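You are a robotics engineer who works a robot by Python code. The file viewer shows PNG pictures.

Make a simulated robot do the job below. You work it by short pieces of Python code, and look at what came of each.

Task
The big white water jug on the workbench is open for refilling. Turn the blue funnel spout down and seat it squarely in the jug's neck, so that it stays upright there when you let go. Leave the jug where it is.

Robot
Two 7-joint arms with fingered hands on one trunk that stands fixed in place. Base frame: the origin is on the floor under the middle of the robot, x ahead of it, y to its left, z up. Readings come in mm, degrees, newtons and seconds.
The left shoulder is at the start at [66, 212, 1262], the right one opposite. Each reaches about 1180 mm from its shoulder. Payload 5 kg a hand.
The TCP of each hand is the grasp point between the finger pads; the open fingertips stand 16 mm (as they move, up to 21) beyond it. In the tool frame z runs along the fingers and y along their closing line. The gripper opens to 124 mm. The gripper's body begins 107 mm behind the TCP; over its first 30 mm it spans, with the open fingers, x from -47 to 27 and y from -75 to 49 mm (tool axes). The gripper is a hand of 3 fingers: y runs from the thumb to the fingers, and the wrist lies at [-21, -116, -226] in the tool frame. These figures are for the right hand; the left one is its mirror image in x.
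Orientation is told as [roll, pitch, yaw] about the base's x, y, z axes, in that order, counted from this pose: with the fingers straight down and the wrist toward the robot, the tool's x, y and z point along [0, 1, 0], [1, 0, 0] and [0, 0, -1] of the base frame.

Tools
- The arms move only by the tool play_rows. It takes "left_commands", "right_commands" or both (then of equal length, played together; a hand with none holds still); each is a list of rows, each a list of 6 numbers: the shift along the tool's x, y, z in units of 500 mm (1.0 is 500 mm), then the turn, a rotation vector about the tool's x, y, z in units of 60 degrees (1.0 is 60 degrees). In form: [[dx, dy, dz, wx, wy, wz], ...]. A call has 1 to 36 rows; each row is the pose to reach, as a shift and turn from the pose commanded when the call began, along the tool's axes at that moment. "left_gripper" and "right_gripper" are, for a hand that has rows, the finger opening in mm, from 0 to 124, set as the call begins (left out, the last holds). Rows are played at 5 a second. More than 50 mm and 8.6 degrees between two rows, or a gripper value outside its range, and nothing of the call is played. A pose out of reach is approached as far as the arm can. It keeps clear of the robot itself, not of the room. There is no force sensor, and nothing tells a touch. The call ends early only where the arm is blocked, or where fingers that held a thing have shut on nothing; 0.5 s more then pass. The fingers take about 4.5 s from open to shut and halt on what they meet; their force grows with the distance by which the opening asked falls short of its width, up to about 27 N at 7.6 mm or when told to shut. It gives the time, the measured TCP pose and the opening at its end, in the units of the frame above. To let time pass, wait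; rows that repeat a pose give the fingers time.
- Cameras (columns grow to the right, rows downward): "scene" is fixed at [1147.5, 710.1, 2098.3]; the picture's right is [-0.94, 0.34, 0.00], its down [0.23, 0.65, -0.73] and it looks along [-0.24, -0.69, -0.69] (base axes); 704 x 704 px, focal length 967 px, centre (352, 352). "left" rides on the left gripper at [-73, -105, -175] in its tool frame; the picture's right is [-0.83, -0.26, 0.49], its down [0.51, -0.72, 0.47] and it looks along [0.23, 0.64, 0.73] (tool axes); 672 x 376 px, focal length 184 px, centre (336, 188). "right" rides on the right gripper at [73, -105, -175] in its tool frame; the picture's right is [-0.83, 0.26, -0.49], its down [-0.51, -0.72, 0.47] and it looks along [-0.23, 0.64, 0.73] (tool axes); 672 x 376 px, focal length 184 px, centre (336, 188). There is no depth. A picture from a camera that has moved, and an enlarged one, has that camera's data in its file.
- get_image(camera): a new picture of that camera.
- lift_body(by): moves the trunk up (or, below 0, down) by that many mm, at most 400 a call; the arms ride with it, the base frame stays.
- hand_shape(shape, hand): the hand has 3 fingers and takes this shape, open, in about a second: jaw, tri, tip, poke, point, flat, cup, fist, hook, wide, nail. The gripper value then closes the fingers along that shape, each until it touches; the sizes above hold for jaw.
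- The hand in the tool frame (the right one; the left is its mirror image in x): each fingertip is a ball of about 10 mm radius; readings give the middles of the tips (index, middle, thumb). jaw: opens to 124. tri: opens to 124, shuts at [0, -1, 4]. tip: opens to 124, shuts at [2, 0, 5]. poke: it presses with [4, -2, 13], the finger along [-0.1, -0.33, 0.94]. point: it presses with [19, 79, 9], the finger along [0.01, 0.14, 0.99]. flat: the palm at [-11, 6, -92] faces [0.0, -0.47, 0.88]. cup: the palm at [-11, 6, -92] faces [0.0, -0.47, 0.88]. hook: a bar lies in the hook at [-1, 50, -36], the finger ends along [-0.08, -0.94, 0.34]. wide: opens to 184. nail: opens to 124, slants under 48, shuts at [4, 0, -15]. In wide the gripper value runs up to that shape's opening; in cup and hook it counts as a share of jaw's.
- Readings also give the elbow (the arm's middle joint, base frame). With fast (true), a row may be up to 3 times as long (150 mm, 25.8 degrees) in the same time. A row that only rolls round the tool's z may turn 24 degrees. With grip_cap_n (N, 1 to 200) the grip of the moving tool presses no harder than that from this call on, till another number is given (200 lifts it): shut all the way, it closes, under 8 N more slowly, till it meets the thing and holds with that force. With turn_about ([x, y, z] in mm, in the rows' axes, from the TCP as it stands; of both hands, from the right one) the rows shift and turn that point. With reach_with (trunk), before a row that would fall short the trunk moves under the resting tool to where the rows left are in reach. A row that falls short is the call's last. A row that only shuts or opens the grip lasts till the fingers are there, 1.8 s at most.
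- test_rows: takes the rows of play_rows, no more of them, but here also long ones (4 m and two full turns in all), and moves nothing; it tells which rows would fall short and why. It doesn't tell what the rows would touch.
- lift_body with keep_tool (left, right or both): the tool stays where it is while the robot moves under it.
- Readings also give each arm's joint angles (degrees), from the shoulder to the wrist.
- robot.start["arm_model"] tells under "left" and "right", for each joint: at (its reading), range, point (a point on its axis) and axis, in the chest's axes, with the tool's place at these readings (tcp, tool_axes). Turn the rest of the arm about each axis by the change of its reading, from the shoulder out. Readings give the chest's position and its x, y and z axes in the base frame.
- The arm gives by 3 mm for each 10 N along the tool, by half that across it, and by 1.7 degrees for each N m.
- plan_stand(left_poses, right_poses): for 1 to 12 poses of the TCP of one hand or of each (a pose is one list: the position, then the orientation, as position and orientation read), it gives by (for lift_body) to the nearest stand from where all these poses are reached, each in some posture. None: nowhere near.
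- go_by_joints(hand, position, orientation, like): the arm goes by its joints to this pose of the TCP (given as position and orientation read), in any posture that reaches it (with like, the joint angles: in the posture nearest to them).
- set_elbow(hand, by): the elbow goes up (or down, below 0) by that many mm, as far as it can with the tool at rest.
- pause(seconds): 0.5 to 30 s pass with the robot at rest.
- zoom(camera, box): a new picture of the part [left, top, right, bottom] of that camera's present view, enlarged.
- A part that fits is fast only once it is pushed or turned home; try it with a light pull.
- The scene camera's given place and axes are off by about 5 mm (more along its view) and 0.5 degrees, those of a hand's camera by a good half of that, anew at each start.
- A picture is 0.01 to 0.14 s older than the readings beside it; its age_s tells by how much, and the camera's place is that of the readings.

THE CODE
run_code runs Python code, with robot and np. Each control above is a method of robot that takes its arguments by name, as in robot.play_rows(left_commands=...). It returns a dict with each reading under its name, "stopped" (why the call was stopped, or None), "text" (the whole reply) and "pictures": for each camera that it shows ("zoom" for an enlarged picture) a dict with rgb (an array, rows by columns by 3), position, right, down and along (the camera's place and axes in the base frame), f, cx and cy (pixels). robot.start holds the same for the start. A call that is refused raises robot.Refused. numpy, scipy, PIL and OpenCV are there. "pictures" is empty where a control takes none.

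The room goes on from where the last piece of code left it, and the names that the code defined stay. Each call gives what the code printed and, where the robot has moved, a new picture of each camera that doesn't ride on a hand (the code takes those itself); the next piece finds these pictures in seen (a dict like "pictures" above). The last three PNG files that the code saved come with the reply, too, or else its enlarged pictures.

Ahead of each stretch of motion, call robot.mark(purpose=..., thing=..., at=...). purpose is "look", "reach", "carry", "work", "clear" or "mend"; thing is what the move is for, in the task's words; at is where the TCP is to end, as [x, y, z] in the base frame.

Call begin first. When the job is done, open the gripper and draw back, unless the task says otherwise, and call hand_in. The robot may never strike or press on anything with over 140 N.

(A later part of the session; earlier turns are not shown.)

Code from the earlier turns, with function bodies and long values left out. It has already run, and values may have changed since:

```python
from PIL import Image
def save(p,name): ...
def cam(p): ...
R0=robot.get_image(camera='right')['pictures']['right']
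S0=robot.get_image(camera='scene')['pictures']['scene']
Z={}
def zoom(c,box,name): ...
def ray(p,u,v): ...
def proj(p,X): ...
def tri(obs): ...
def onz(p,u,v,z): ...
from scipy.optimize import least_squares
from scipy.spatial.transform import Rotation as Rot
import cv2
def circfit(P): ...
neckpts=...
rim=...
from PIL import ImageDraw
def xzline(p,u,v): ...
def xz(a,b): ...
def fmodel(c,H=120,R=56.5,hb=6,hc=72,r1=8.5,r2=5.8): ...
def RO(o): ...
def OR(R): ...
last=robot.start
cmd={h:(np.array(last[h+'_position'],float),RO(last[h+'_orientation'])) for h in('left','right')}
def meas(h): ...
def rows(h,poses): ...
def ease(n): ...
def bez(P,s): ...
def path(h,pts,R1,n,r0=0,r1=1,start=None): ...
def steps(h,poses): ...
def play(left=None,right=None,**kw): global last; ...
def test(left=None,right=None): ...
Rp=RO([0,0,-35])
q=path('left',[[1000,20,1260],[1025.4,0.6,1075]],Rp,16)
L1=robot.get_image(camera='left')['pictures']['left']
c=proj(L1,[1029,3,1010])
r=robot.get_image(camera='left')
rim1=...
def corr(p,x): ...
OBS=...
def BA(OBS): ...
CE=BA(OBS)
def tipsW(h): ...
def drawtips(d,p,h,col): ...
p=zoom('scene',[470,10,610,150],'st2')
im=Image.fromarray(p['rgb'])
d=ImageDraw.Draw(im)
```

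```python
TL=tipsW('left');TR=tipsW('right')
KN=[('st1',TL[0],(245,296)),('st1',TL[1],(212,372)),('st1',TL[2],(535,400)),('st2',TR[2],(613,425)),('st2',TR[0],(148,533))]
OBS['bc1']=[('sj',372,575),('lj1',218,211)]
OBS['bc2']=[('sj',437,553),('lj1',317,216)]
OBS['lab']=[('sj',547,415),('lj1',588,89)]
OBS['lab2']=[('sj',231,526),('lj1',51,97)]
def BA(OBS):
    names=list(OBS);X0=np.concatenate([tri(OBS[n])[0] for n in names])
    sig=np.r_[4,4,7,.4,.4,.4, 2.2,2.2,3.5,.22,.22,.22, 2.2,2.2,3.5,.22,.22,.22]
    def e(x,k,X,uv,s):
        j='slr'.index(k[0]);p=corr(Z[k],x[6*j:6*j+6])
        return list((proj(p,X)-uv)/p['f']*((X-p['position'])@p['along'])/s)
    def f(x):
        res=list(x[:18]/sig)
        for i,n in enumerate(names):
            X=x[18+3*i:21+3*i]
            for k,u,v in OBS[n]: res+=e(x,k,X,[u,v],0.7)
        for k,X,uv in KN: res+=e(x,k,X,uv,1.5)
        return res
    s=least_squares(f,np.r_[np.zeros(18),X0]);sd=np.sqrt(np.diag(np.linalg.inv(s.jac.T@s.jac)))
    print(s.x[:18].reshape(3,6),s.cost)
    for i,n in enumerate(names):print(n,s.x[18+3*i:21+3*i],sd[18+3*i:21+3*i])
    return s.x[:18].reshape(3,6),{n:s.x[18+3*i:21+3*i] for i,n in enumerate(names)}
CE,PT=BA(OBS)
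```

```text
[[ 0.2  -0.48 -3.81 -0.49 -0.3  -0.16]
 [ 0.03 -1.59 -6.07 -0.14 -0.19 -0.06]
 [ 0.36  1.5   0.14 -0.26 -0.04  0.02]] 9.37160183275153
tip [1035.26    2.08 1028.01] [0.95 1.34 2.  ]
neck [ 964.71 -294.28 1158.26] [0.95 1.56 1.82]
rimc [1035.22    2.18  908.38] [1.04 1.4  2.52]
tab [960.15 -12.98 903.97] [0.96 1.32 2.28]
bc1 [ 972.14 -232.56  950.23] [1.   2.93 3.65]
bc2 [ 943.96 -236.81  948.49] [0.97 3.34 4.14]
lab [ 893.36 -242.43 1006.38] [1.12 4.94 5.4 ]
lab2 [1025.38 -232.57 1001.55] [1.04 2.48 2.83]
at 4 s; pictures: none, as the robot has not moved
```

```python
robot.mark(purpose='reach',thing='blue funnel',at=[1032,0,997])
q=path('left',[[1033,-0.5,1050],[1033,-0.5,997.5]],Rp,6)
play(left=q,left_gripper=42)
zoom('left',[270,165,430,255],'lf2')
if np.linalg.norm(meas('left')[0]-[1032,0,997])<2.5:
    play(left=[cmd['left']],left_gripper=0,grip_cap_n=16)
zoom('left',[270,165,450,285],'lf3')
zoom('scene',[180,510,340,670],'sf3')
```

```text
clock: 5.3
left_position: [1031.3, -0.8, 996.3]
left_orientation: [-0.1, 0.1, -34.7]
left_grip_width: 40.7
left_shape: jaw
left_fingertips: [[-8.2, 30.4, 4.7], [15.1, 30.3, 5.4], [0.1, -32.0, 3.9]]
left_joint angles: [103.8, 7.7, -60.9, 38.2, 67.5, -60.9, -10.2]
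left_elbow: [539.6, 245.3, 1180.9]
right_position: [515.7, -310.5, 1444.7]
right_orientation: [0.1, 0.0, 0.0]
right_grip_width: 123.8
right_shape: jaw
right_fingertips: [[8.0, 71.2, 3.8], [-15.7, 71.8, 4.6], [0.0, -72.3, 2.5]]
right_joint angles: [33.2, 126.0, 29.7, 117.4, -63.7, 72.5, -138.5]
right_elbow: [55.4, -589.5, 1559.5]
left joints allow a turn about the tool's z of: [10.0, -80.0]
trunk travel left (down, up): [-455.0, 109.0]
chest position: [49.2, 0.8, 1270.1]
chest axes: [[0.9045, 0.0, -0.4264], [0.0, 1.0, -0.0001], [0.4264, 0.0, 0.9045]]
lf2 (376, 672, 3) {'position': array([ 904.8,   -1.5, 1173.1]), 'right': array([-0.69, -0.53, -0.49]), 'down': array([-0.31,  0.83, -0.47]), 'along': array([ 0.66, -0.17, -0.73]), 'f': 770.5, 'cx': 277.5, 'cy': 96.1, 'age_s': 0.028}
clock: 7.4
left_position: [1031.3, -0.9, 996.5]
left_orientation: [-0.1, 0.1, -34.7]
left_grip_width: 0.0
left_shape: jaw
left_fingertips: [[-8.2, 5.1, 5.0], [14.8, 3.5, 3.6], [-0.6, -9.1, 3.6]]
left_joint angles: [103.9, 7.7, -60.9, 38.2, 67.5, -60.9, -10.2]
left_elbow: [539.6, 245.3, 1180.9]
right_position: [515.8, -310.5, 1444.5]
right_orientation: [0.1, 0.0, 0.0]
right_grip_width: 123.8
right_shape: jaw
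right_fingertips: [[8.0, 71.2, 3.8], [-15.7, 71.8, 4.6], [0.0, -72.3, 2.5]]
right_joint angles: [33.2, 126.0, 29.7, 117.4, -63.7, 72.5, -138.5]
right_elbow: [55.4, -589.5, 1559.5]
left joints allow a turn about the tool's z of: [10.0, -80.0]
trunk travel left (down, up): [-455.0, 109.0]
chest position: [49.3, 0.7, 1270.0]
chest axes: [[0.9045, 0.0, -0.4265], [0.0, 1.0, 0.0], [0.4265, 0.0, 0.9045]]
lf3 (376, 672, 3) {'position': array([ 904.8,   -1.7, 1173.3]), 'right': array([-0.69, -0.53, -0.49]), 'down': array([-0.31,  0.83, -0.47]), 'along': array([ 0.66, -0.17, -0.73]), 'f': 577.9, 'cx': 260.8, 'cy': 72.1, 'age_s': 0.034}
sf3 (704, 704, 3) {'position': array([1147.5,  710.1, 2098.3]), 'right': array([-0.94,  0.34,  0.  ]), 'down': array([ 0.23,  0.65, -0.73]), 'along': array([-0.24, -0.69, -0.69]), 'f': 4255.3, 'cx': 756.8, 'cy': -695.2, 'age_s': 0.109}
at 7 s; pictures: scene, lf2.png, lf3.png, sf3.png
```

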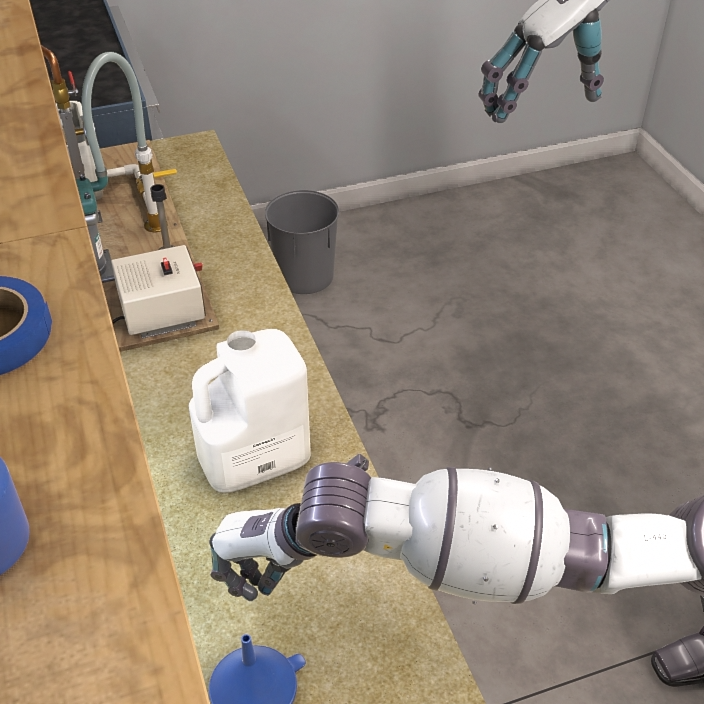

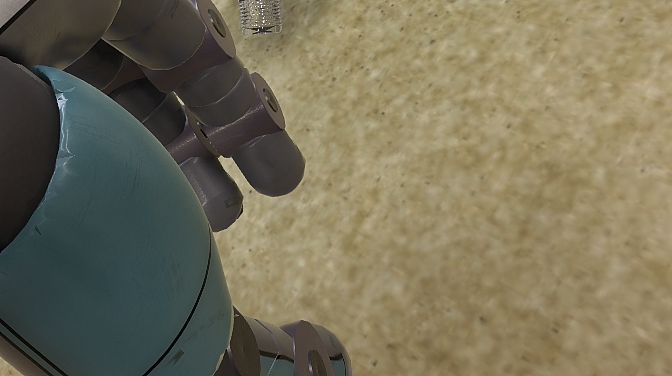

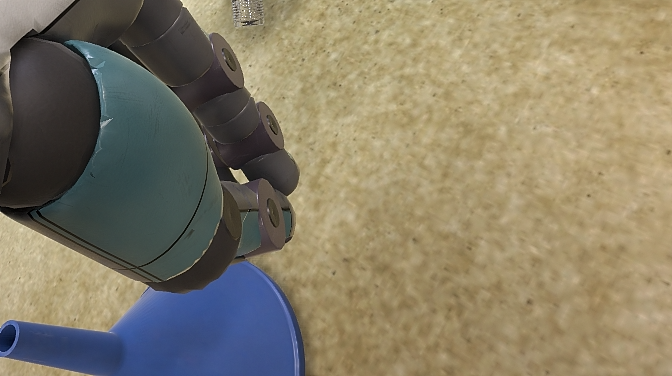

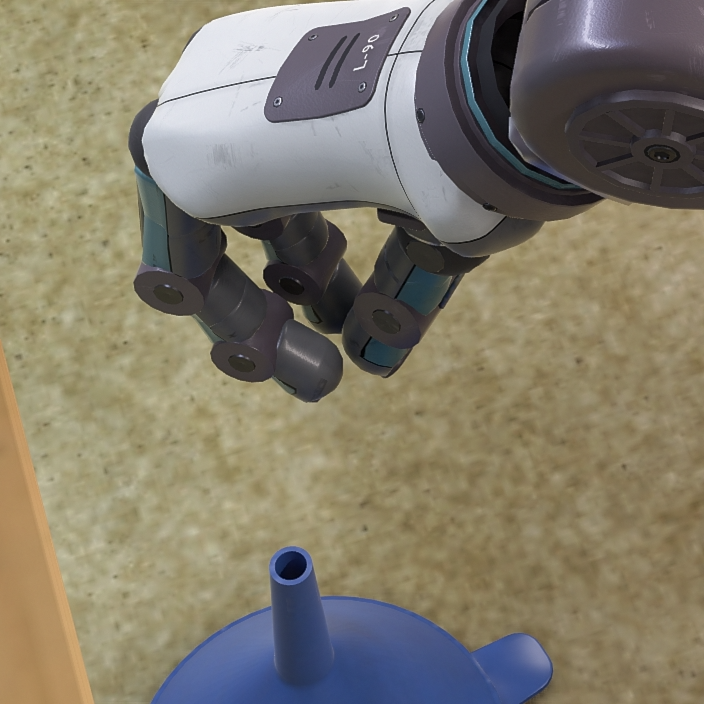

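```python
L2=robot.get_image(camera='left')['pictures']['left'];save(L2,'l2.png')
zoom('left',[220,228,400,328],'lf4')
zoom('scene',[190,584,310,704],'sf4')
```

```text
lf4 (376, 672, 3) {'position': array([ 904.8,   -1.7, 1173.3]), 'right': array([-0.69, -0.53, -0.49]), 'down': array([-0.31,  0.83, -0.47]), 'along': array([ 0.66, -0.17, -0.73]), 'f': 688.6, 'cx': 433.1, 'cy': -148.0, 'age_s': 0.034}
sf4 (704, 704, 3) {'position': array([1147.5,  710.1, 2098.3]), 'right': array([-0.94,  0.34,  0.  ]), 'down': array([ 0.23,  0.65, -0.73]), 'along': array([-0.24, -0.69, -0.69]), 'f': 5673.7, 'cx': 950.4, 'cy': -1361.1, 'age_s': 0.109}
at 7 s; pictures: l2.png, lf4.png, sf4.png
```

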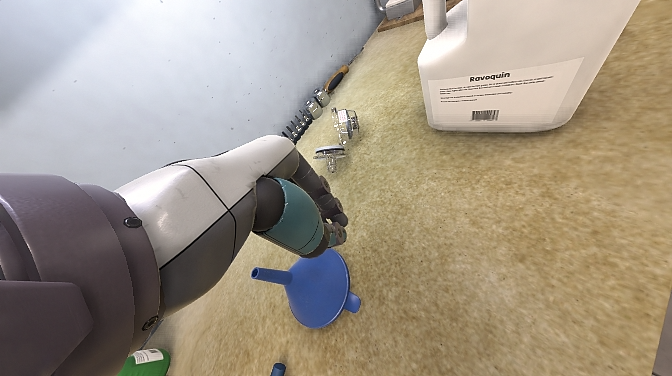

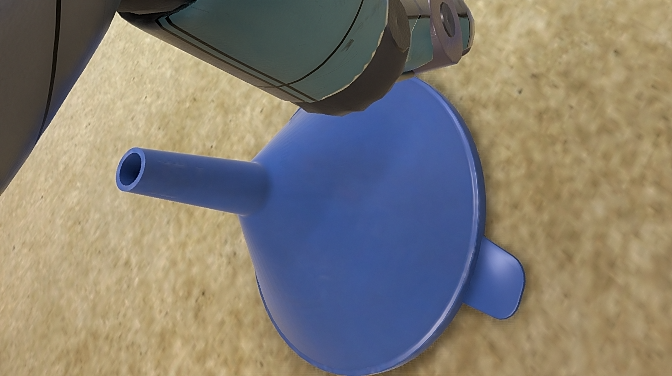

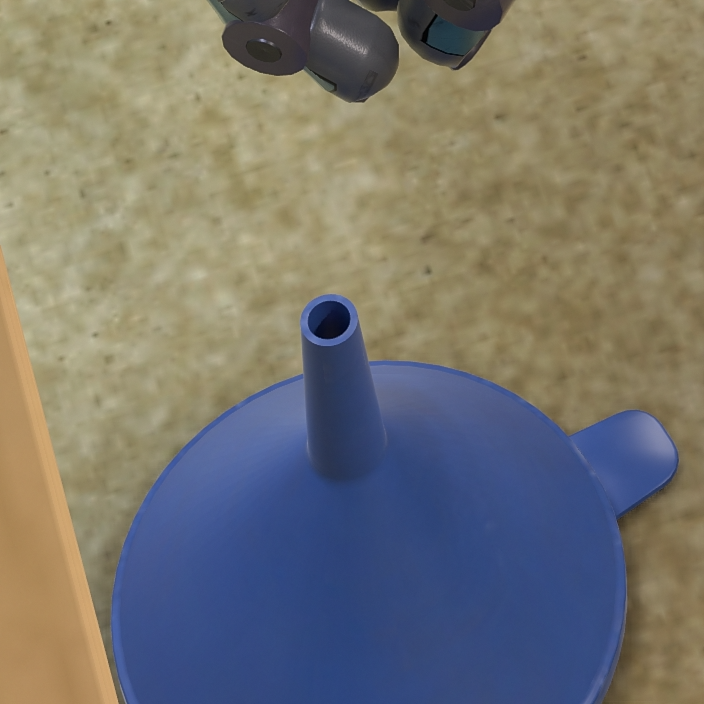

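```python
TL=tipsW('left')
KN+=[('sf4',TL[1],(355,58)),('sf4',TL[2],(443,24))]
OBS['tip2']=[('lf4',130.5,170),('sf4',329,320)]
OBS['tab2']=[('lf4',521.5,290),('sf4',668,432)]
zoom('left',[455,100,515,135],'lb')
CE,PT=BA(OBS)
def C(k): 
    return corr(Z[k],CE['slr'.index(k[0])])
print(onz(C('sf4'),329,320,PT['tip'][2]),onz(C('lf4'),130.5,170,PT['tip'][2]))
```

```text
lb (376, 672, 3) {'position': array([ 904.8,   -1.7, 1173.3]), 'right': array([-0.69, -0.53, -0.49]), 'down': array([-0.31,  0.83, -0.47]), 'along': array([ 0.66, -0.17, -0.73]), 'f': 1981.4, 'cx': -1264.7, 'cy': 945.4, 'age_s': 0.034}
[[ 0.29  0.09 -2.91 -0.46 -0.29 -0.16]
 [ 0.37 -1.8  -6.71 -0.17 -0.22 -0.06]
 [ 0.41  1.55 -0.07 -0.26 -0.05  0.02]] 11.980711494340259
tip [1034.82    2.03 1028.29] [0.83 1.26 1.92]
neck [ 964.37 -294.28 1158.48] [0.89 1.51 1.75]
rimc [1034.71    2.17  908.87] [0.9  1.32 2.42]
tab [959.67 -13.03 904.38] [0.84 1.25 2.18]
bc1 [ 971.72 -232.63  950.49] [0.91 2.81 3.54]
bc2 [ 943.56 -236.93  948.69] [0.89 3.21 4.02]
lab [ 892.93 -242.82 1006.31] [1.07 4.83 5.3 ]
lab2 [1024.96 -232.61 1001.81] [0.94 2.39 2.75]
tip2 [1068.86   89.61 1028.39] [0.91 1.25 1.82]
tab2 [994.18  70.35 904.35] [0.88 1.18 2.21]
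[1068.95   89.43 1028.29] [1068.73   89.7  1028.29]
at 7 s; pictures: lb.png
```

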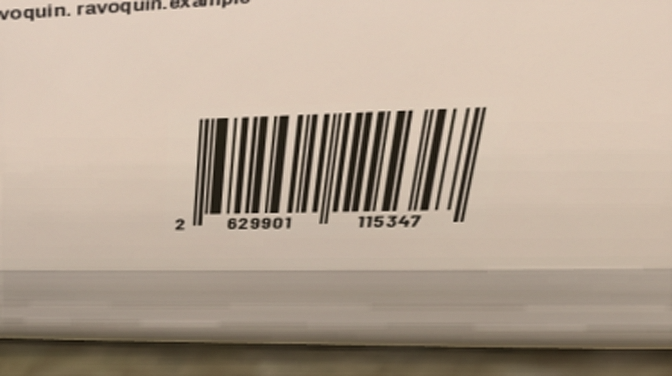

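```python
Rp=RO([0,0,-24])
G=PT['tip2']-Rp@np.array([3.5,1.0,0]);G[2]=997.5;G=G+[1.5,0,0];print(G)
q=path('left',[[1033,-0.5,1075],[G[0]-8,G[1]-20,1090],[G[0],G[1],1058]],Rp,10)
print(steps('left',q));print(np.array([p for p,R in q]))
test(left=q+[(G,Rp)])
```

```text
[1068.02   86.82  997.5 ]
(np.float64(22.446208561304765), np.float64(1.699593469062221))
[[1033.05   -0.38 1003.08]
 [1033.7     1.24 1018.01]
 [1036.04    7.08 1037.59]
 [1040.78   18.88 1056.09]
 [1047.51   35.66 1068.81]
 [1054.82   53.88 1073.7 ]
 [1061.06   69.43 1071.66]
 [1065.25   79.9  1065.87]
 [1067.4    85.27 1060.26]
 [1068.02   86.82 1058.  ]]
every row is in reach
left fingertips at the last pose, as now bent (base frame): [[1068.0, 77.0, 992.0], [1076.0, 98.0, 993.0], [1058.0, 90.0, 994.0]]
at 7 s; pictures: scene
```

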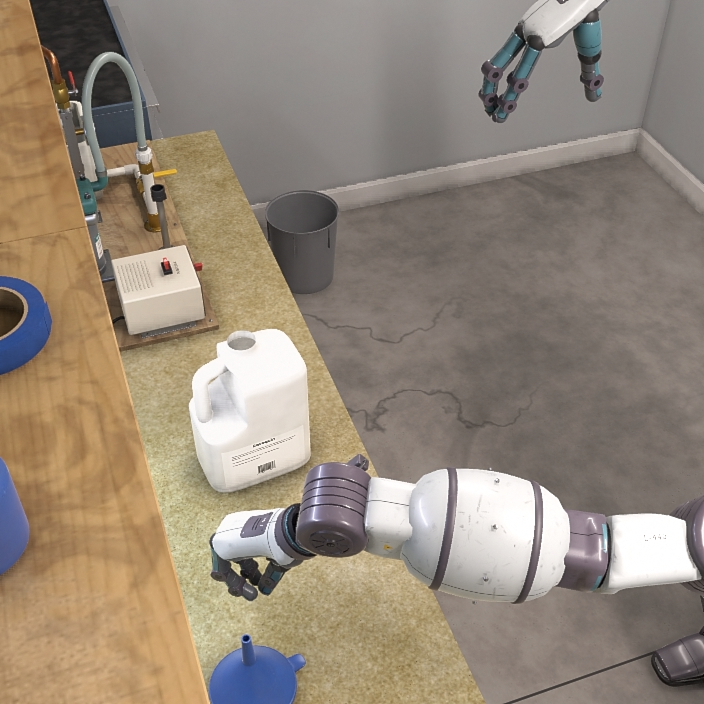

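```python
robot.mark(purpose='mend',thing='blue funnel',at=[float(x) for x in G])
_print=print
def play(left=None,right=None,**kw):
    global last
    if left:kw['left_commands']=rows('left',left)
    if right:kw['right_commands']=rows('right',right)
    last=robot.play_rows(**kw)
    print('t',last['clock'],'stopped',last['stopped'])
    for h,q in(('left',left),('right',right)):
        if q:
            cmd[h]=q[-1] if not last['stopped'] else meas(h)
            print(h,*[last[h+'_'+k] for k in('position','orientation','grip_width','fingertips','joint angles','elbow')])
    if last['stopped'] or 'short' in last['text']:print(last['text'])
    return last
def zoom(c,box,name):
    p=robot.zoom(camera=c,box=[int(b) for b in box])['pictures']['zoom']; Z[name]=p; save(p,name+'.png'); return p
play(left=q,left_gripper=46)
zoom('left',[270,165,450,285],'lf5')
zoom('scene',[170,544,330,704],'sf5')
print(proj(C('lf5'),PT['tip2']),proj(C('sf5'),PT['tip2']))
```

```text
t 9.8 stopped None
left [1067.9, 85.1, 1057.0] [-0.2, 0.2, -23.8] 44.7 [[-7.7, 33.8, 6.1], [14.4, 31.9, 6.0], [-0.2, -34.0, 4.2]] [108.9, 8.9, -58.3, 30.8, 64.5, -63.0, -6.8] [544.2, 254.9, 1229.9]
[280.71 219.88] [335.38 416.43]
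at 10 s; pictures: scene, lf5.png, sf5.png
```

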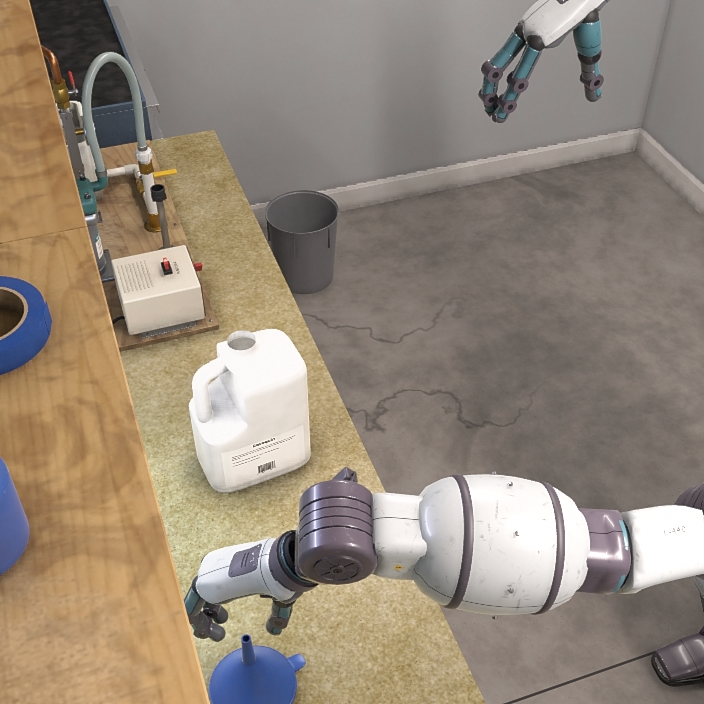

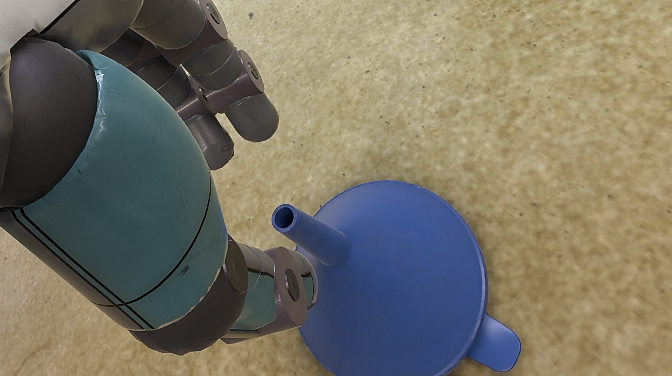

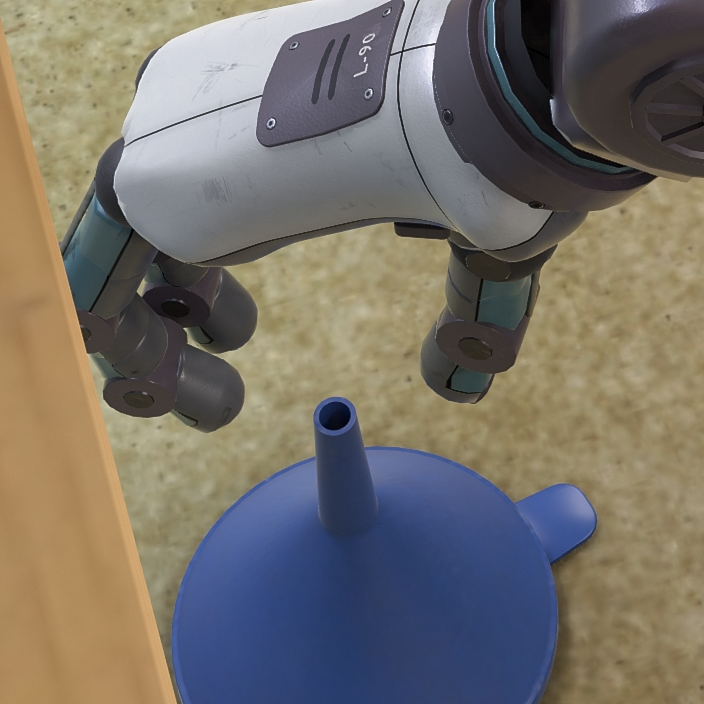

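```python
G2=G+[-1.2,0.8,0]
robot.mark(purpose='reach',thing='blue funnel',at=[float(x) for x in G2])
play(left=path('left',[G2],Rp,5))
zoom('left',[270,165,450,285],'lf6')
zoom('scene',[170,544,330,704],'sf6')
p,R=meas('left');print(R.T@(PT['tip2']-p))
```

```text
t 11.1 stopped None
left [1064.6, 85.4, 995.8] [-0.2, 0.2, -23.8] 44.7 [[-7.7, 33.8, 6.1], [14.4, 31.9, 6.0], [-0.2, -34.0, 4.2]] [105.2, 9.3, -60.0, 31.3, 64.9, -59.0, -6.9] [538.6, 258.7, 1197.0]
[  5.46   2.08 -32.61]
at 11 s; pictures: scene, lf6.png, sf6.png
```

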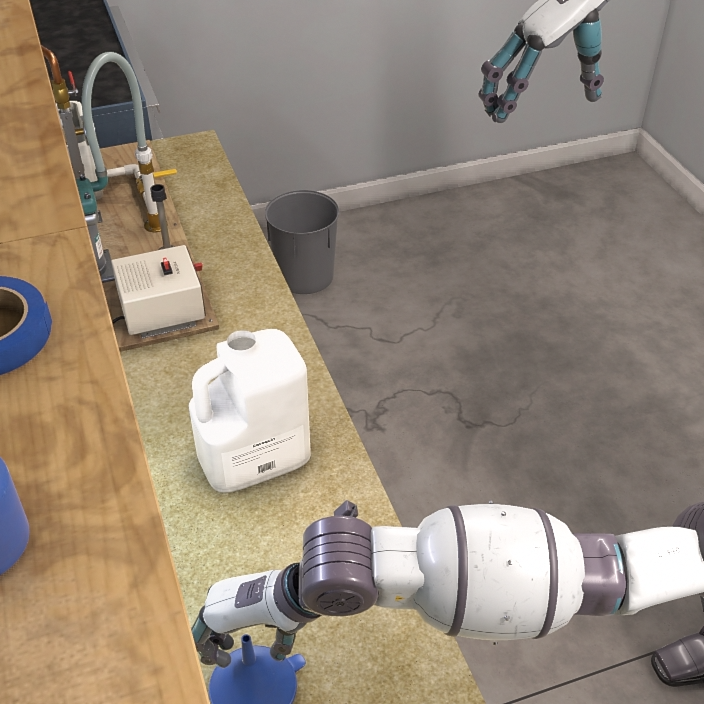

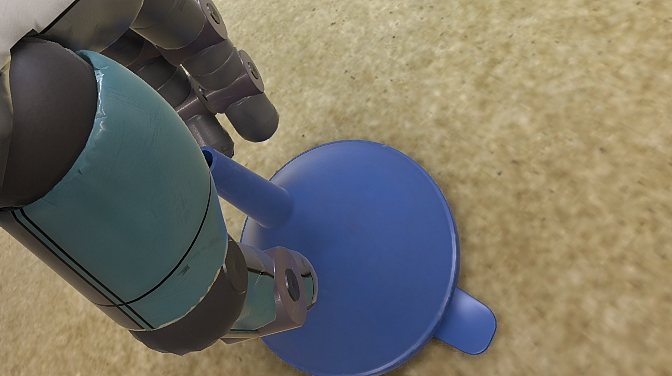

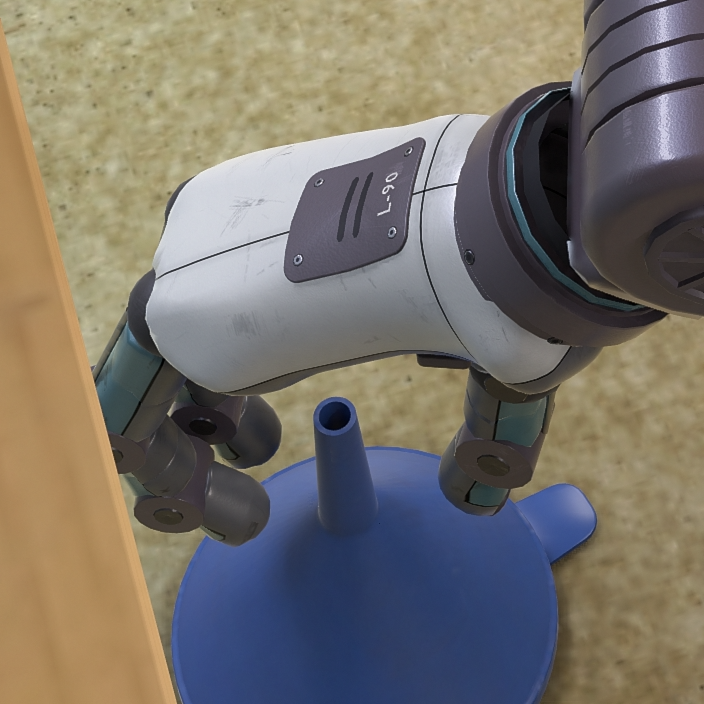

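```python
G3=G2+Rp@np.array([2.5,0.5,0])
play(left=[(G3,Rp)]*9,left_gripper=0,grip_cap_n=16)
zoom('left',[270,165,450,285],'lf7')
zoom('scene',[170,544,330,704],'sf7')
p,R=meas('left');print(R.T@(PT['tip2']-p))
c=proj(R0,PT['tip2']-[0,0,40]);zoom('right',[c[0]-45,c[1]-28,c[0]+45,c[1]+28],'rf7')
```

```text
t 13.4 stopped None
left [1067.2, 88.6, 997.7] [-0.2, 0.2, -23.8] 6.2 [[-9.7, 12.6, 5.1], [15.0, 9.3, 4.6], [0.0, -17.4, 2.7]] [105.5, 9.0, -59.8, 30.2, 65.2, -58.8, -7.7] [540.6, 255.6, 1199.2]
[  1.49   1.   -30.7 ]
at 13 s; pictures: scene, lf7.png, sf7.png, rf7.png
```

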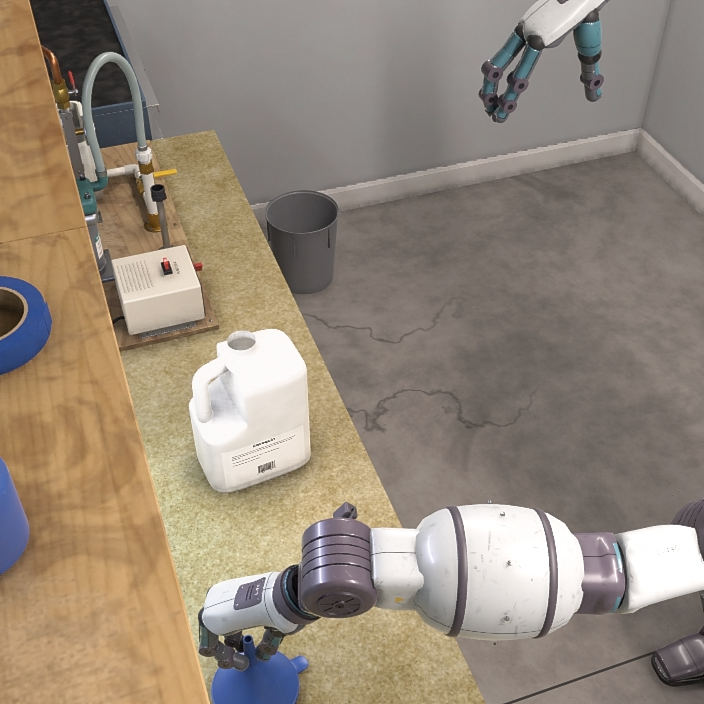

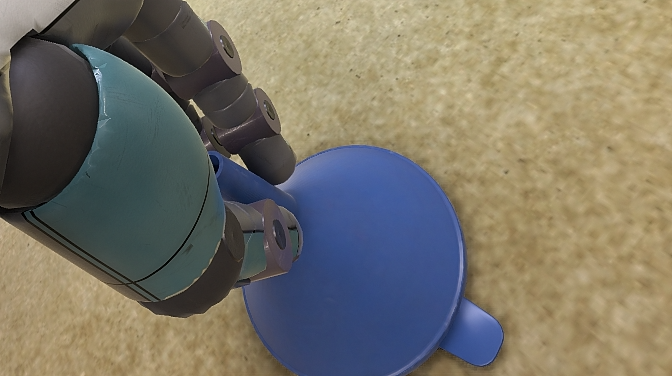

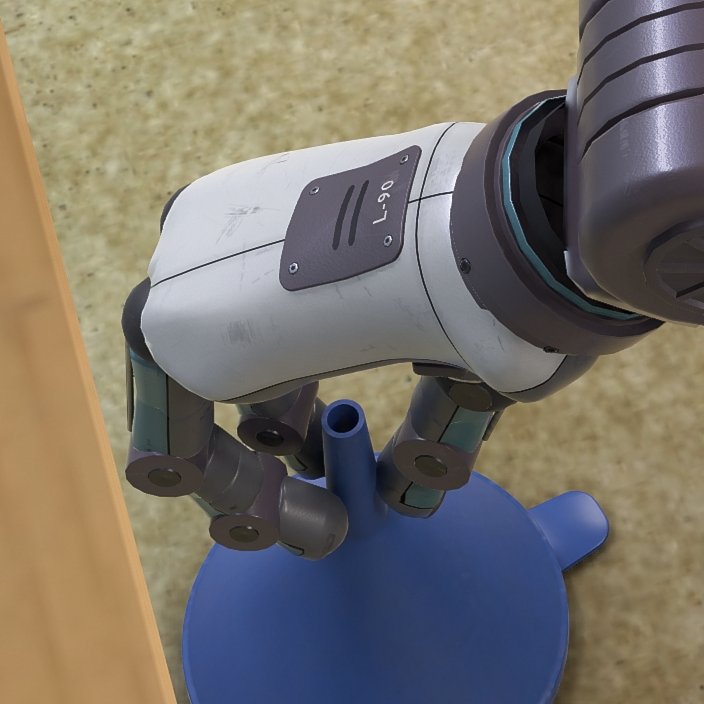

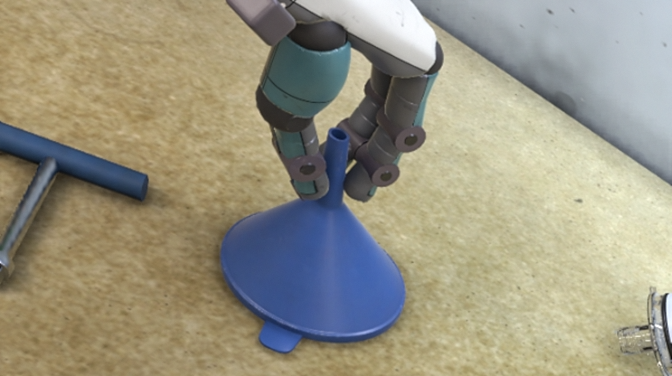

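```python
HL=np.array([920,40,1290.]);RL=RO([-90,0,0]);RR=RO([90,0,0])
ql=path('left',[G3+[0,0,150],HL],RL,22,r0=0.15)
qr=path('right',[[850,-240,1320],[918,-110,1288]],RR,22)
print(steps('left',ql),steps('right',qr))
t=robot.test_rows(left_commands=rows('left',ql),right_commands=rows('right',qr))['text'];print(t)
if t.startswith('every row'):
    robot.mark(purpose='carry',thing='blue funnel',at=[920,40,1290])
    play(left=ql,right=qr)
    zoom('left',[270,165,480,305],'lh1')
    zoom('right',[200,150,420,320],'rh1')
    c=proj(S0,[920,-30,1290]);zoom('scene',[c[0]-110,c[1]-110,c[0]+110,c[1]+110],'sh1')
```

```text
(np.float64(24.20461126014828), np.float64(7.756497362960183)) (np.float64(37.395352140059174), np.float64(6.397051980384169))
every row is in reach
left fingertips at the last pose, as now bent (base frame): [[931.0, 35.0, 1299.0], [928.0, 34.0, 1275.0], [902.0, 36.0, 1290.0]]
right fingertips at the last pose, as now bent (base frame): [[989.0, -105.0, 1296.0], [990.0, -104.0, 1271.0], [846.0, -107.0, 1287.0]]
t 18.2 stopped None
left [919.2, 40.7, 1290.7] [-89.9, 0.1, 0.0] 6.2 [[-8.6, 11.1, 5.3], [16.1, 8.9, 5.7], [0.4, -15.8, 2.9]] [81.9, 26.7, -28.9, 82.7, 90.2, -41.6, 55.6] [446.5, 410.3, 1045.0]
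right [918.8, -109.9, 1287.9] [89.5, 0.5, -0.1] 123.9 [[8.0, 71.2, 3.8], [-15.7, 71.8, 4.6], [0.0, -72.3, 2.5]] [-65.6, 131.8, 92.3, 81.1, -7.0, 20.3, -173.5] [411.2, -544.7, 1257.9]
at 18 s; pictures: scene, lh1.png, rh1.png, sh1.png
```

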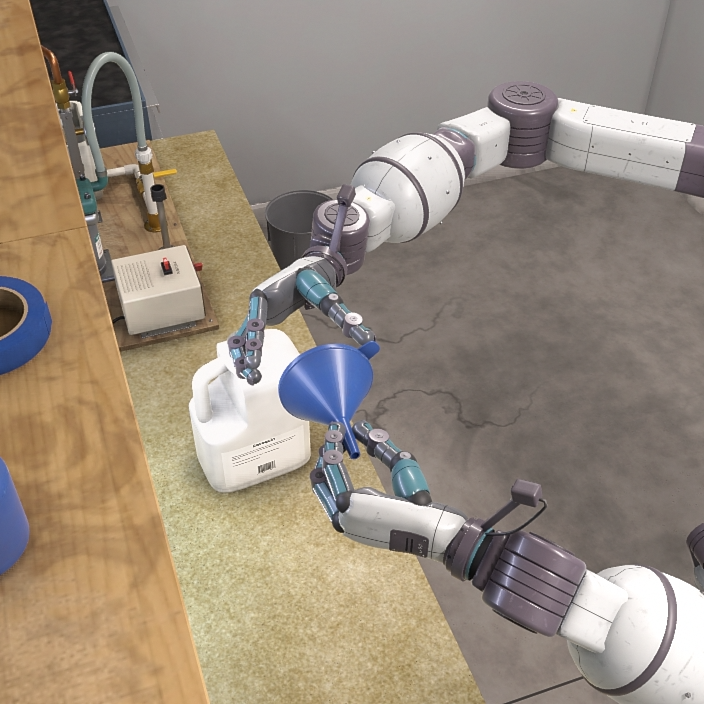

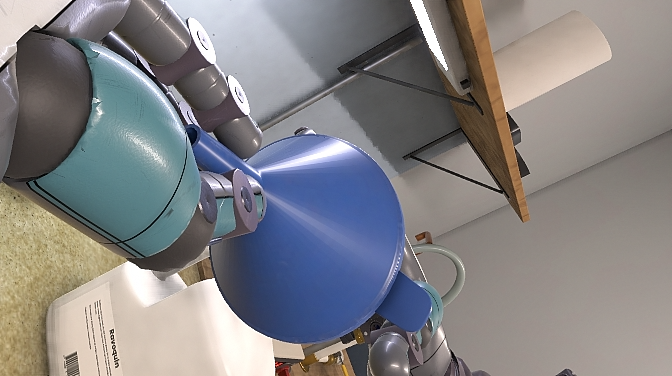

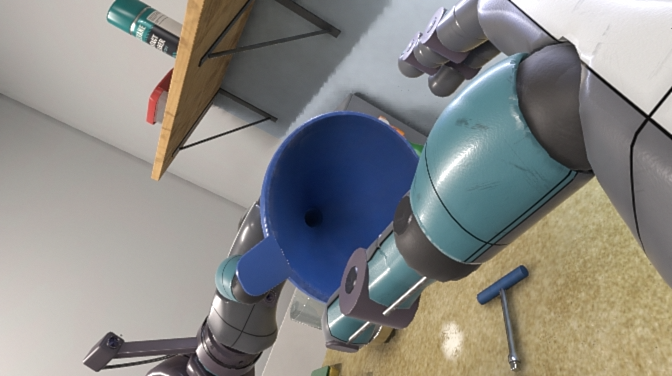

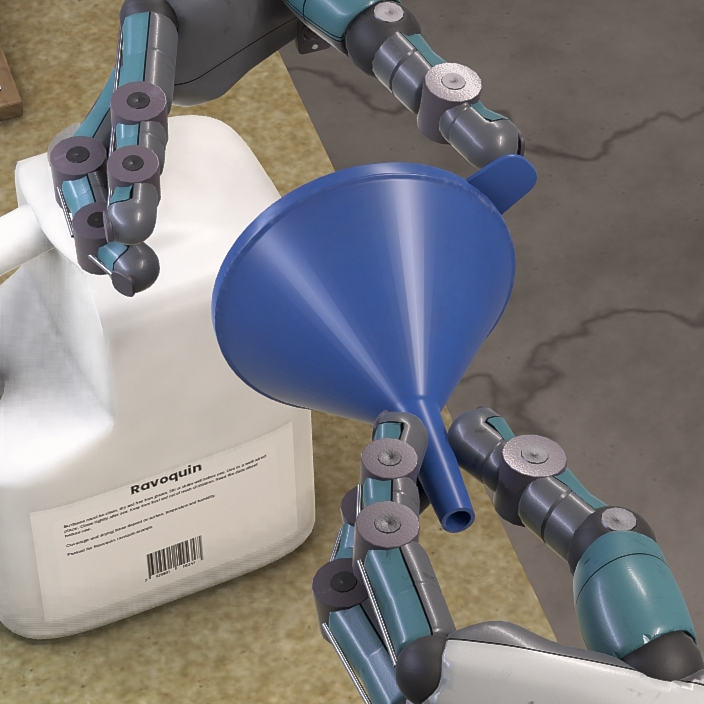

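```python
from scipy.spatial import ConvexHull
def bluepts(p):
    a=cv2.GaussianBlur(p['rgb'],(0,0),1).astype(float)
    m=((a[...,2]-a[...,1]>0.2*a[...,2])&(a[...,2]-a[...,0]>18)&(a[...,2]-a[...,1]>14)).astype(np.uint8)
    m=cv2.morphologyEx(m,cv2.MORPH_CLOSE,np.ones((5,5)))
    cs,_=cv2.findContours(m,cv2.RETR_EXTERNAL,cv2.CHAIN_APPROX_NONE)
    return np.concatenate([c[::4,0] for c in cs if cv2.contourArea(c)>300])+0.5
def frame(a):
    a=a/np.linalg.norm(a);u=np.cross(a,[1,0,0]);u/=np.linalg.norm(u);return a,u,np.cross(a,u)
def rings(c,a,R=57,H=123.5):
    a,u,v=frame(a);th=np.linspace(0,2*np.pi,120,endpoint=False);cir=np.outer(np.cos(th),u)+np.outer(np.sin(th),v)
    return [c+a*h+r*cir for r,h in[(R,0.3),(R,4.7),(R-1.8,5),(8.5,72.5),(5.7,H)]]
def hulls(p,rg):
    out=[]
    for i,j in[(0,1),(2,3),(3,4)]:
        P=proj(p,np.r_[rg[i],rg[j]]);out.append((P,ConvexHull(P)))
    return out
def sdist(p,rg,pts): return np.min([(pts@h.equations[:,:2].T+h.equations[:,2]).max(1) for P,h in hulls(p,rg)],0)
def fitf(keys,c0,a0,fitR=False,R=57,ths=(6,3,1.5,1.0),fixa=False):
    a0,u,v=frame(np.array(a0,float));x=np.r_[c0,0,0,R].astype(float);P={k:bluepts(Z[k]) for k in keys};Cs={k:C(k) for k in keys}
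    def res(x,PP):
        rg=rings(x[:3],a0+u*x[3]/100+v*x[4]/100,x[5])
        return {k:sdist(Cs[k],rg,PP[k])*((x[:3]-Cs[k]['position'])@Cs[k]['along'])/Cs[k]['f'] for k in keys}
    for th in ths:
        r=res(x,P);PP={k:P[k][np.abs(r[k])<th] for k in keys}
        x0=x.copy()
        s=least_squares(lambda d:np.r_[np.concatenate(list(res(x0+d,PP).values())),(x0[5]+d[5]-R)*(0.1 if fitR else 1e3),(x0+d)[3:5]*(1e3 if fixa else 0)],np.zeros(6),loss='soft_l1',f_scale=th/4);x=x0+s.x
    a=a0+u*x[3]/100+v*x[4]/100;a/=np.linalg.norm(a)
    print(keys,'c',x[:3],'a*100',a*100,'R',round(x[5],2),{k:(len(r),round(float(r.std()),2)) for k,r in res(x,PP).items()})
    for k in keys:
        im=Image.fromarray(Z[k]['rgb']);d=ImageDraw.Draw(im)
        for Q,h in hulls(Cs[k],rings(x[:3],a,x[5])): d.polygon([tuple(q) for q in Q[h.vertices]],outline='red')
        for q in PP[k]: d.point(tuple(q),fill='yellow')
        im.save('o'+k+'.png')
    return x[:3],a
for ks in(['lh1'],['rh1'],['sh1']):fitf(ks,[920,-52,1286],[0,1,0])
fc,fa=fitf(['lh1','rh1','sh1'],[920,-52,1286],[0,1,0],fitR=True)
im=Image.open('osh1.png');d=ImageDraw.Draw(im);drawtips(d,C('sh1'),'left','lime');drawtips(d,C('sh1'),'right','lime');im.save('osh1.png')
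```

```text
['lh1'] c [ 913.36  -56.93 1283.4 ] a*100 [ 8.04 99.58  4.48] R 57.0 {'lh1': (99, 0.44)}
['rh1'] c [ 920.98  -35.31 1282.8 ] a*100 [31.29 93.52 16.6 ] R 57.0 {'rh1': (58, 0.42)}
['sh1'] c [ 914.19  -53.05 1287.36] a*100 [ 5.35 99.66  6.22] R 57.0 {'sh1': (197, 0.3)}
['lh1', 'rh1', 'sh1'] c [ 913.25  -56.31 1283.82] a*100 [ 5.21 99.68  5.98] R 57.21 {'lh1': (80, 0.47), 'rh1': (54, 0.4), 'sh1': (196, 0.3)}
at 18 s; pictures: olh1.png, orh1.png, osh1.png
```

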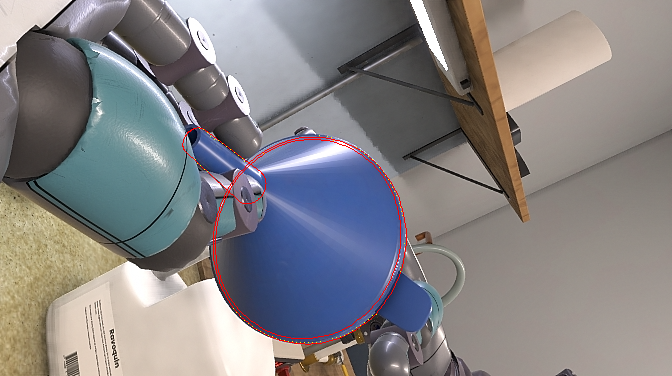

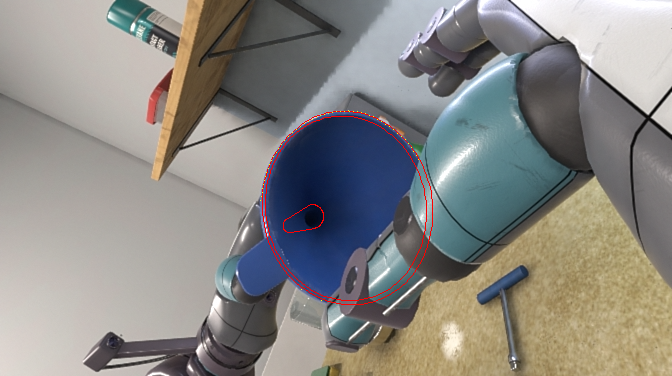

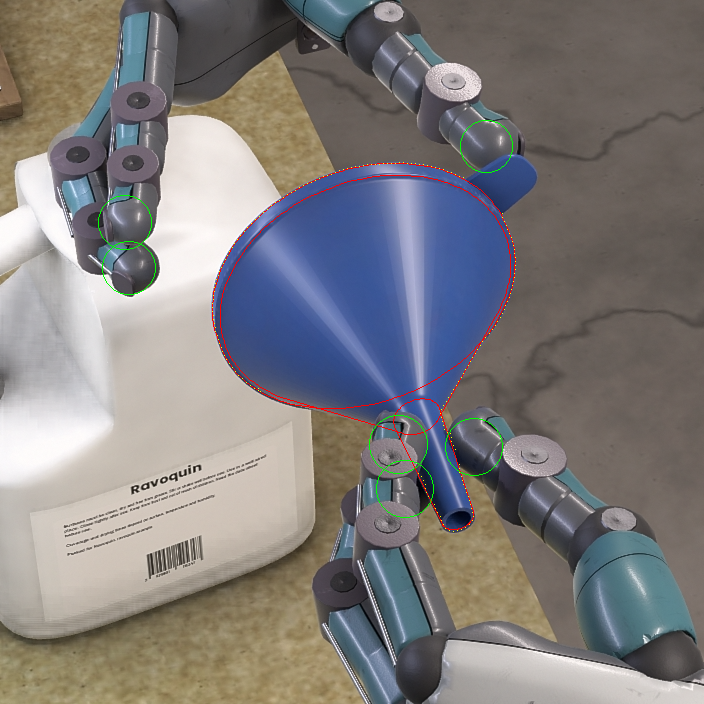

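```python
def alignz(R,a):
    z=R[:,2];ax=np.cross(z,a);return Rot.from_rotvec(ax/np.linalg.norm(ax)*np.arcsin(np.linalg.norm(ax))).as_matrix()@R
Rg=alignz(RR,fa);Pg=fc-Rg@np.array([-2.5,-0.5,0.]);print(Pg,OR(Rg))
q1=path('right',[Pg-fa*40,Pg],Rg,6,r1=0.7)
for yaw in(0,20,40):
    q2=path('right',[[930,-150,1340],[964,-292,1370],[964,-292,1305]],RO([0,0,yaw]),22,start=(Pg,Rg),r1=0.9)
    test(right=q1+q2+[(np.array([964,-292,1212]),RO([0,0,yaw]))])
print(last['text'])
```

```text
[ 913.75  -56.49 1286.31] [93.43  0.09 -2.99]
right hand would fall short: row 2, 3, 4, 5, 6, 7 (row 2: joint 1, 7 at its end (1 is at the shoulder); short by 7.0 mm and 2.0 degrees; another posture of the arm reaches the last pose; with reach_with the robot looks for a place from which the rows are in reach)
right fingertips at the last pose, as now bent (base frame): [[1035.0, -282.0, 1208.0], [1036.0, -307.0, 1207.0], [892.0, -291.0, 1210.0]]
right hand would fall short: row 2, 3, 4, 5, 6, 7, 21, 22, 23, 24, 25, 26, 27, 28, 29 (row 2: joint 1, 7 at its end (1 is at the shoulder); short by 7.0 mm and 2.0 degrees; another posture of the arm reaches the last pose; with reach_with the robot looks for a place from which the rows are in reach)
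right fingertips at the last pose, as now bent (base frame): [[1027.0, -259.0, 1208.0], [1037.0, -282.0, 1207.0], [896.0, -316.0, 1210.0]]
right hand would fall short: row 2, 3, 4, 5, 6, 7, 17, 18, 19, 20, 21, 22, 23, 24, 25, 26, 27, 28, 29 (row 2: joint 1, 7 at its end (1 is at the shoulder); short by 7.0 mm and 2.0 degrees; another posture of the arm reaches the last pose; with reach_with the robot looks for a place from which the rows are in reach)
right fingertips at the last pose, as now bent (base frame): [[1012.0, -239.0, 1208.0], [1029.0, -257.0, 1207.0], [908.0, -338.0, 1210.0]]
clock: 18.2
left_position: [919.2, 40.7, 1290.7]
left_orientation: [-89.9, 0.1, 0.0]
left_grip_width: 6.2
left_shape: jaw
left_fingertips: [[-8.6, 11.1, 5.3], [16.1, 8.9, 5.7], [0.4, -15.8, 2.9]]
left_joint angles: [81.9, 26.7, -28.9, 82.7, 90.2, -41.6, 55.6]
left_elbow: [446.5, 410.3, 1045.0]
right_position: [918.8, -109.9, 1287.9]
right_orientation: [89.5, 0.5, -0.1]
right_grip_width: 123.9
right_shape: jaw
right_fingertips: [[8.0, 71.2, 3.8], [-15.7, 71.8, 4.6], [0.0, -72.3, 2.5]]
right_joint angles: [-65.6, 131.8, 92.3, 81.1, -7.0, 20.3, -173.5]
right_elbow: [411.2, -544.7, 1257.9]
left joints allow a turn about the tool's z of: [110.0, -130.0]
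right joints allow a turn about the tool's z of: [90.0, 0.0]
trunk travel left (down, up): [-455.0, 109.0]
chest position: [49.4, 0.7, 1269.9]
chest axes: [[0.9044, 0.0, -0.4267], [0.0, 1.0, 0.0], [0.4267, 0.0, 0.9044]]
at 18 s; pictures: scene
```

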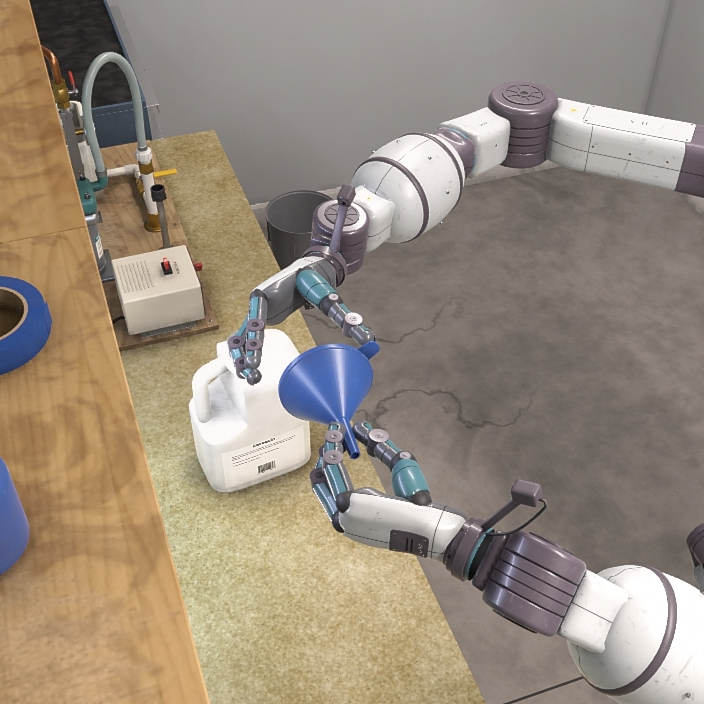

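```python
pr,Rr=meas('right');pl,Rl=meas('left')
tc=pr+Rr@np.array([-2.5,-1.0,0.]);ta=Rr[:,2]
ax=np.cross(fa,ta);D=Rot.from_rotvec(ax/np.linalg.norm(ax)*np.arcsin(np.linalg.norm(ax))).as_matrix()
PL2=tc+D@(cmd['left'][0]-fc);RL2=D@cmd['left'][1];print(tc,PL2,OR(RL2))
ql=path('left',[PL2+ta*40,PL2],RL2,7,r1=0.7)
test(left=ql)
for o in([0,0,0],[0,0,-10],[0,0,-20],[5,5,-10],[5,-5,-10],[-5,5,-10],[-5,-5,-10]):
    q2=path('right',[[930,-170,1345],[964,-292,1370],[964,-292,1305]],RO(o),22,r1=0.9)
    print(o,robot.test_rows(right_commands=rows('right',q2+[(np.array([964,-292,z]),RO(o)) for z in(1260,1210,1260,1300)]))['text'].split('\n')[0])
```

```text
[ 917.78 -109.92 1285.41] [ 919.65  -13.19 1284.96] [-93.93   0.13   2.89]
every row is in reach
left fingertips at the last pose, as now bent (base frame): [[930.0, -18.0, 1294.0], [928.0, -19.0, 1269.0], [903.0, -18.0, 1285.0]]
[0, 0, 0] every row is in reach
[0, 0, -10] every row is in reach
[0, 0, -20] every row is in reach
[5, 5, -10] every row is in reach
[5, -5, -10] every row is in reach
[-5, 5, -10] right hand would fall short: row 15, 16, 17, 18, 19, 20, 21, 22, 23, 25, 26 (row 15: joint 2 at its end (1 is at the shoulder); short by 5.0 mm and 3.0 degrees; another posture of the arm reaches the last pose; with reach_with the robot looks for a place from which the rows are in reach)
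[-5, -5, -10] every row is in reach
at 18 s; pictures: scene
```

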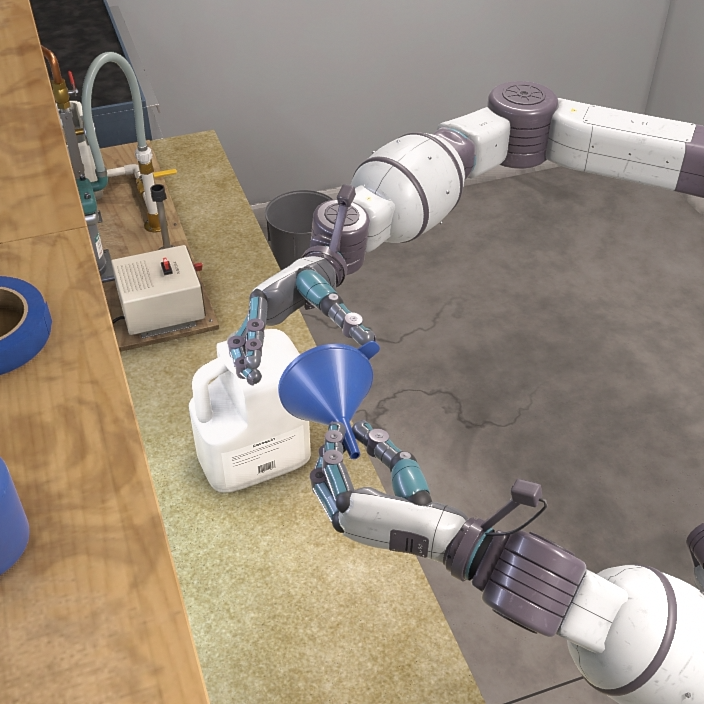

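```python
robot.mark(purpose='carry',thing='blue funnel',at=[float(x) for x in PL2])
play(left=ql)
def three(n,X):
    zoom('left',[270,165,480,305],'lh'+n)
    zoom('right',[220,150,420,320],'rh'+n)
    c=proj(S0,X);zoom('scene',[c[0]-90,c[1]-90,c[0]+90,c[1]+90],'sh'+n)
    return ['lh'+n,'rh'+n,'sh'+n]
ks=three('2',tc+ta*30)
fc,fa=fitf(ks,tc,ta,R=57.2)
pr,Rr=meas('right');print(Rr.T@(fc-pr),Rr.T@fa*100)
```

```text
t 19.9 stopped None
left [919.3, -15.0, 1284.0] [-93.9, 0.2, 2.9] 5.5 [[-8.6, 11.1, 5.3], [16.1, 8.9, 5.7], [0.4, -15.8, 2.9]] [80.3, 23.2, -31.1, 85.3, 80.9, -34.4, 64.7] [450.0, 382.1, 1028.4]
['lh2', 'rh2', 'sh2'] c [ 917.5  -110.05 1284.7 ] a*100 [ 0.83 99.97 -2.1 ] R 57.2 {'lh2': (49, 0.52), 'rh2': (61, 0.31), 'sh2': (239, 0.44)}
[-3.51 -1.07 -0.12] [-1.22  0.68 99.99]
at 20 s; pictures: scene, olh2.png, orh2.png, osh2.png
```

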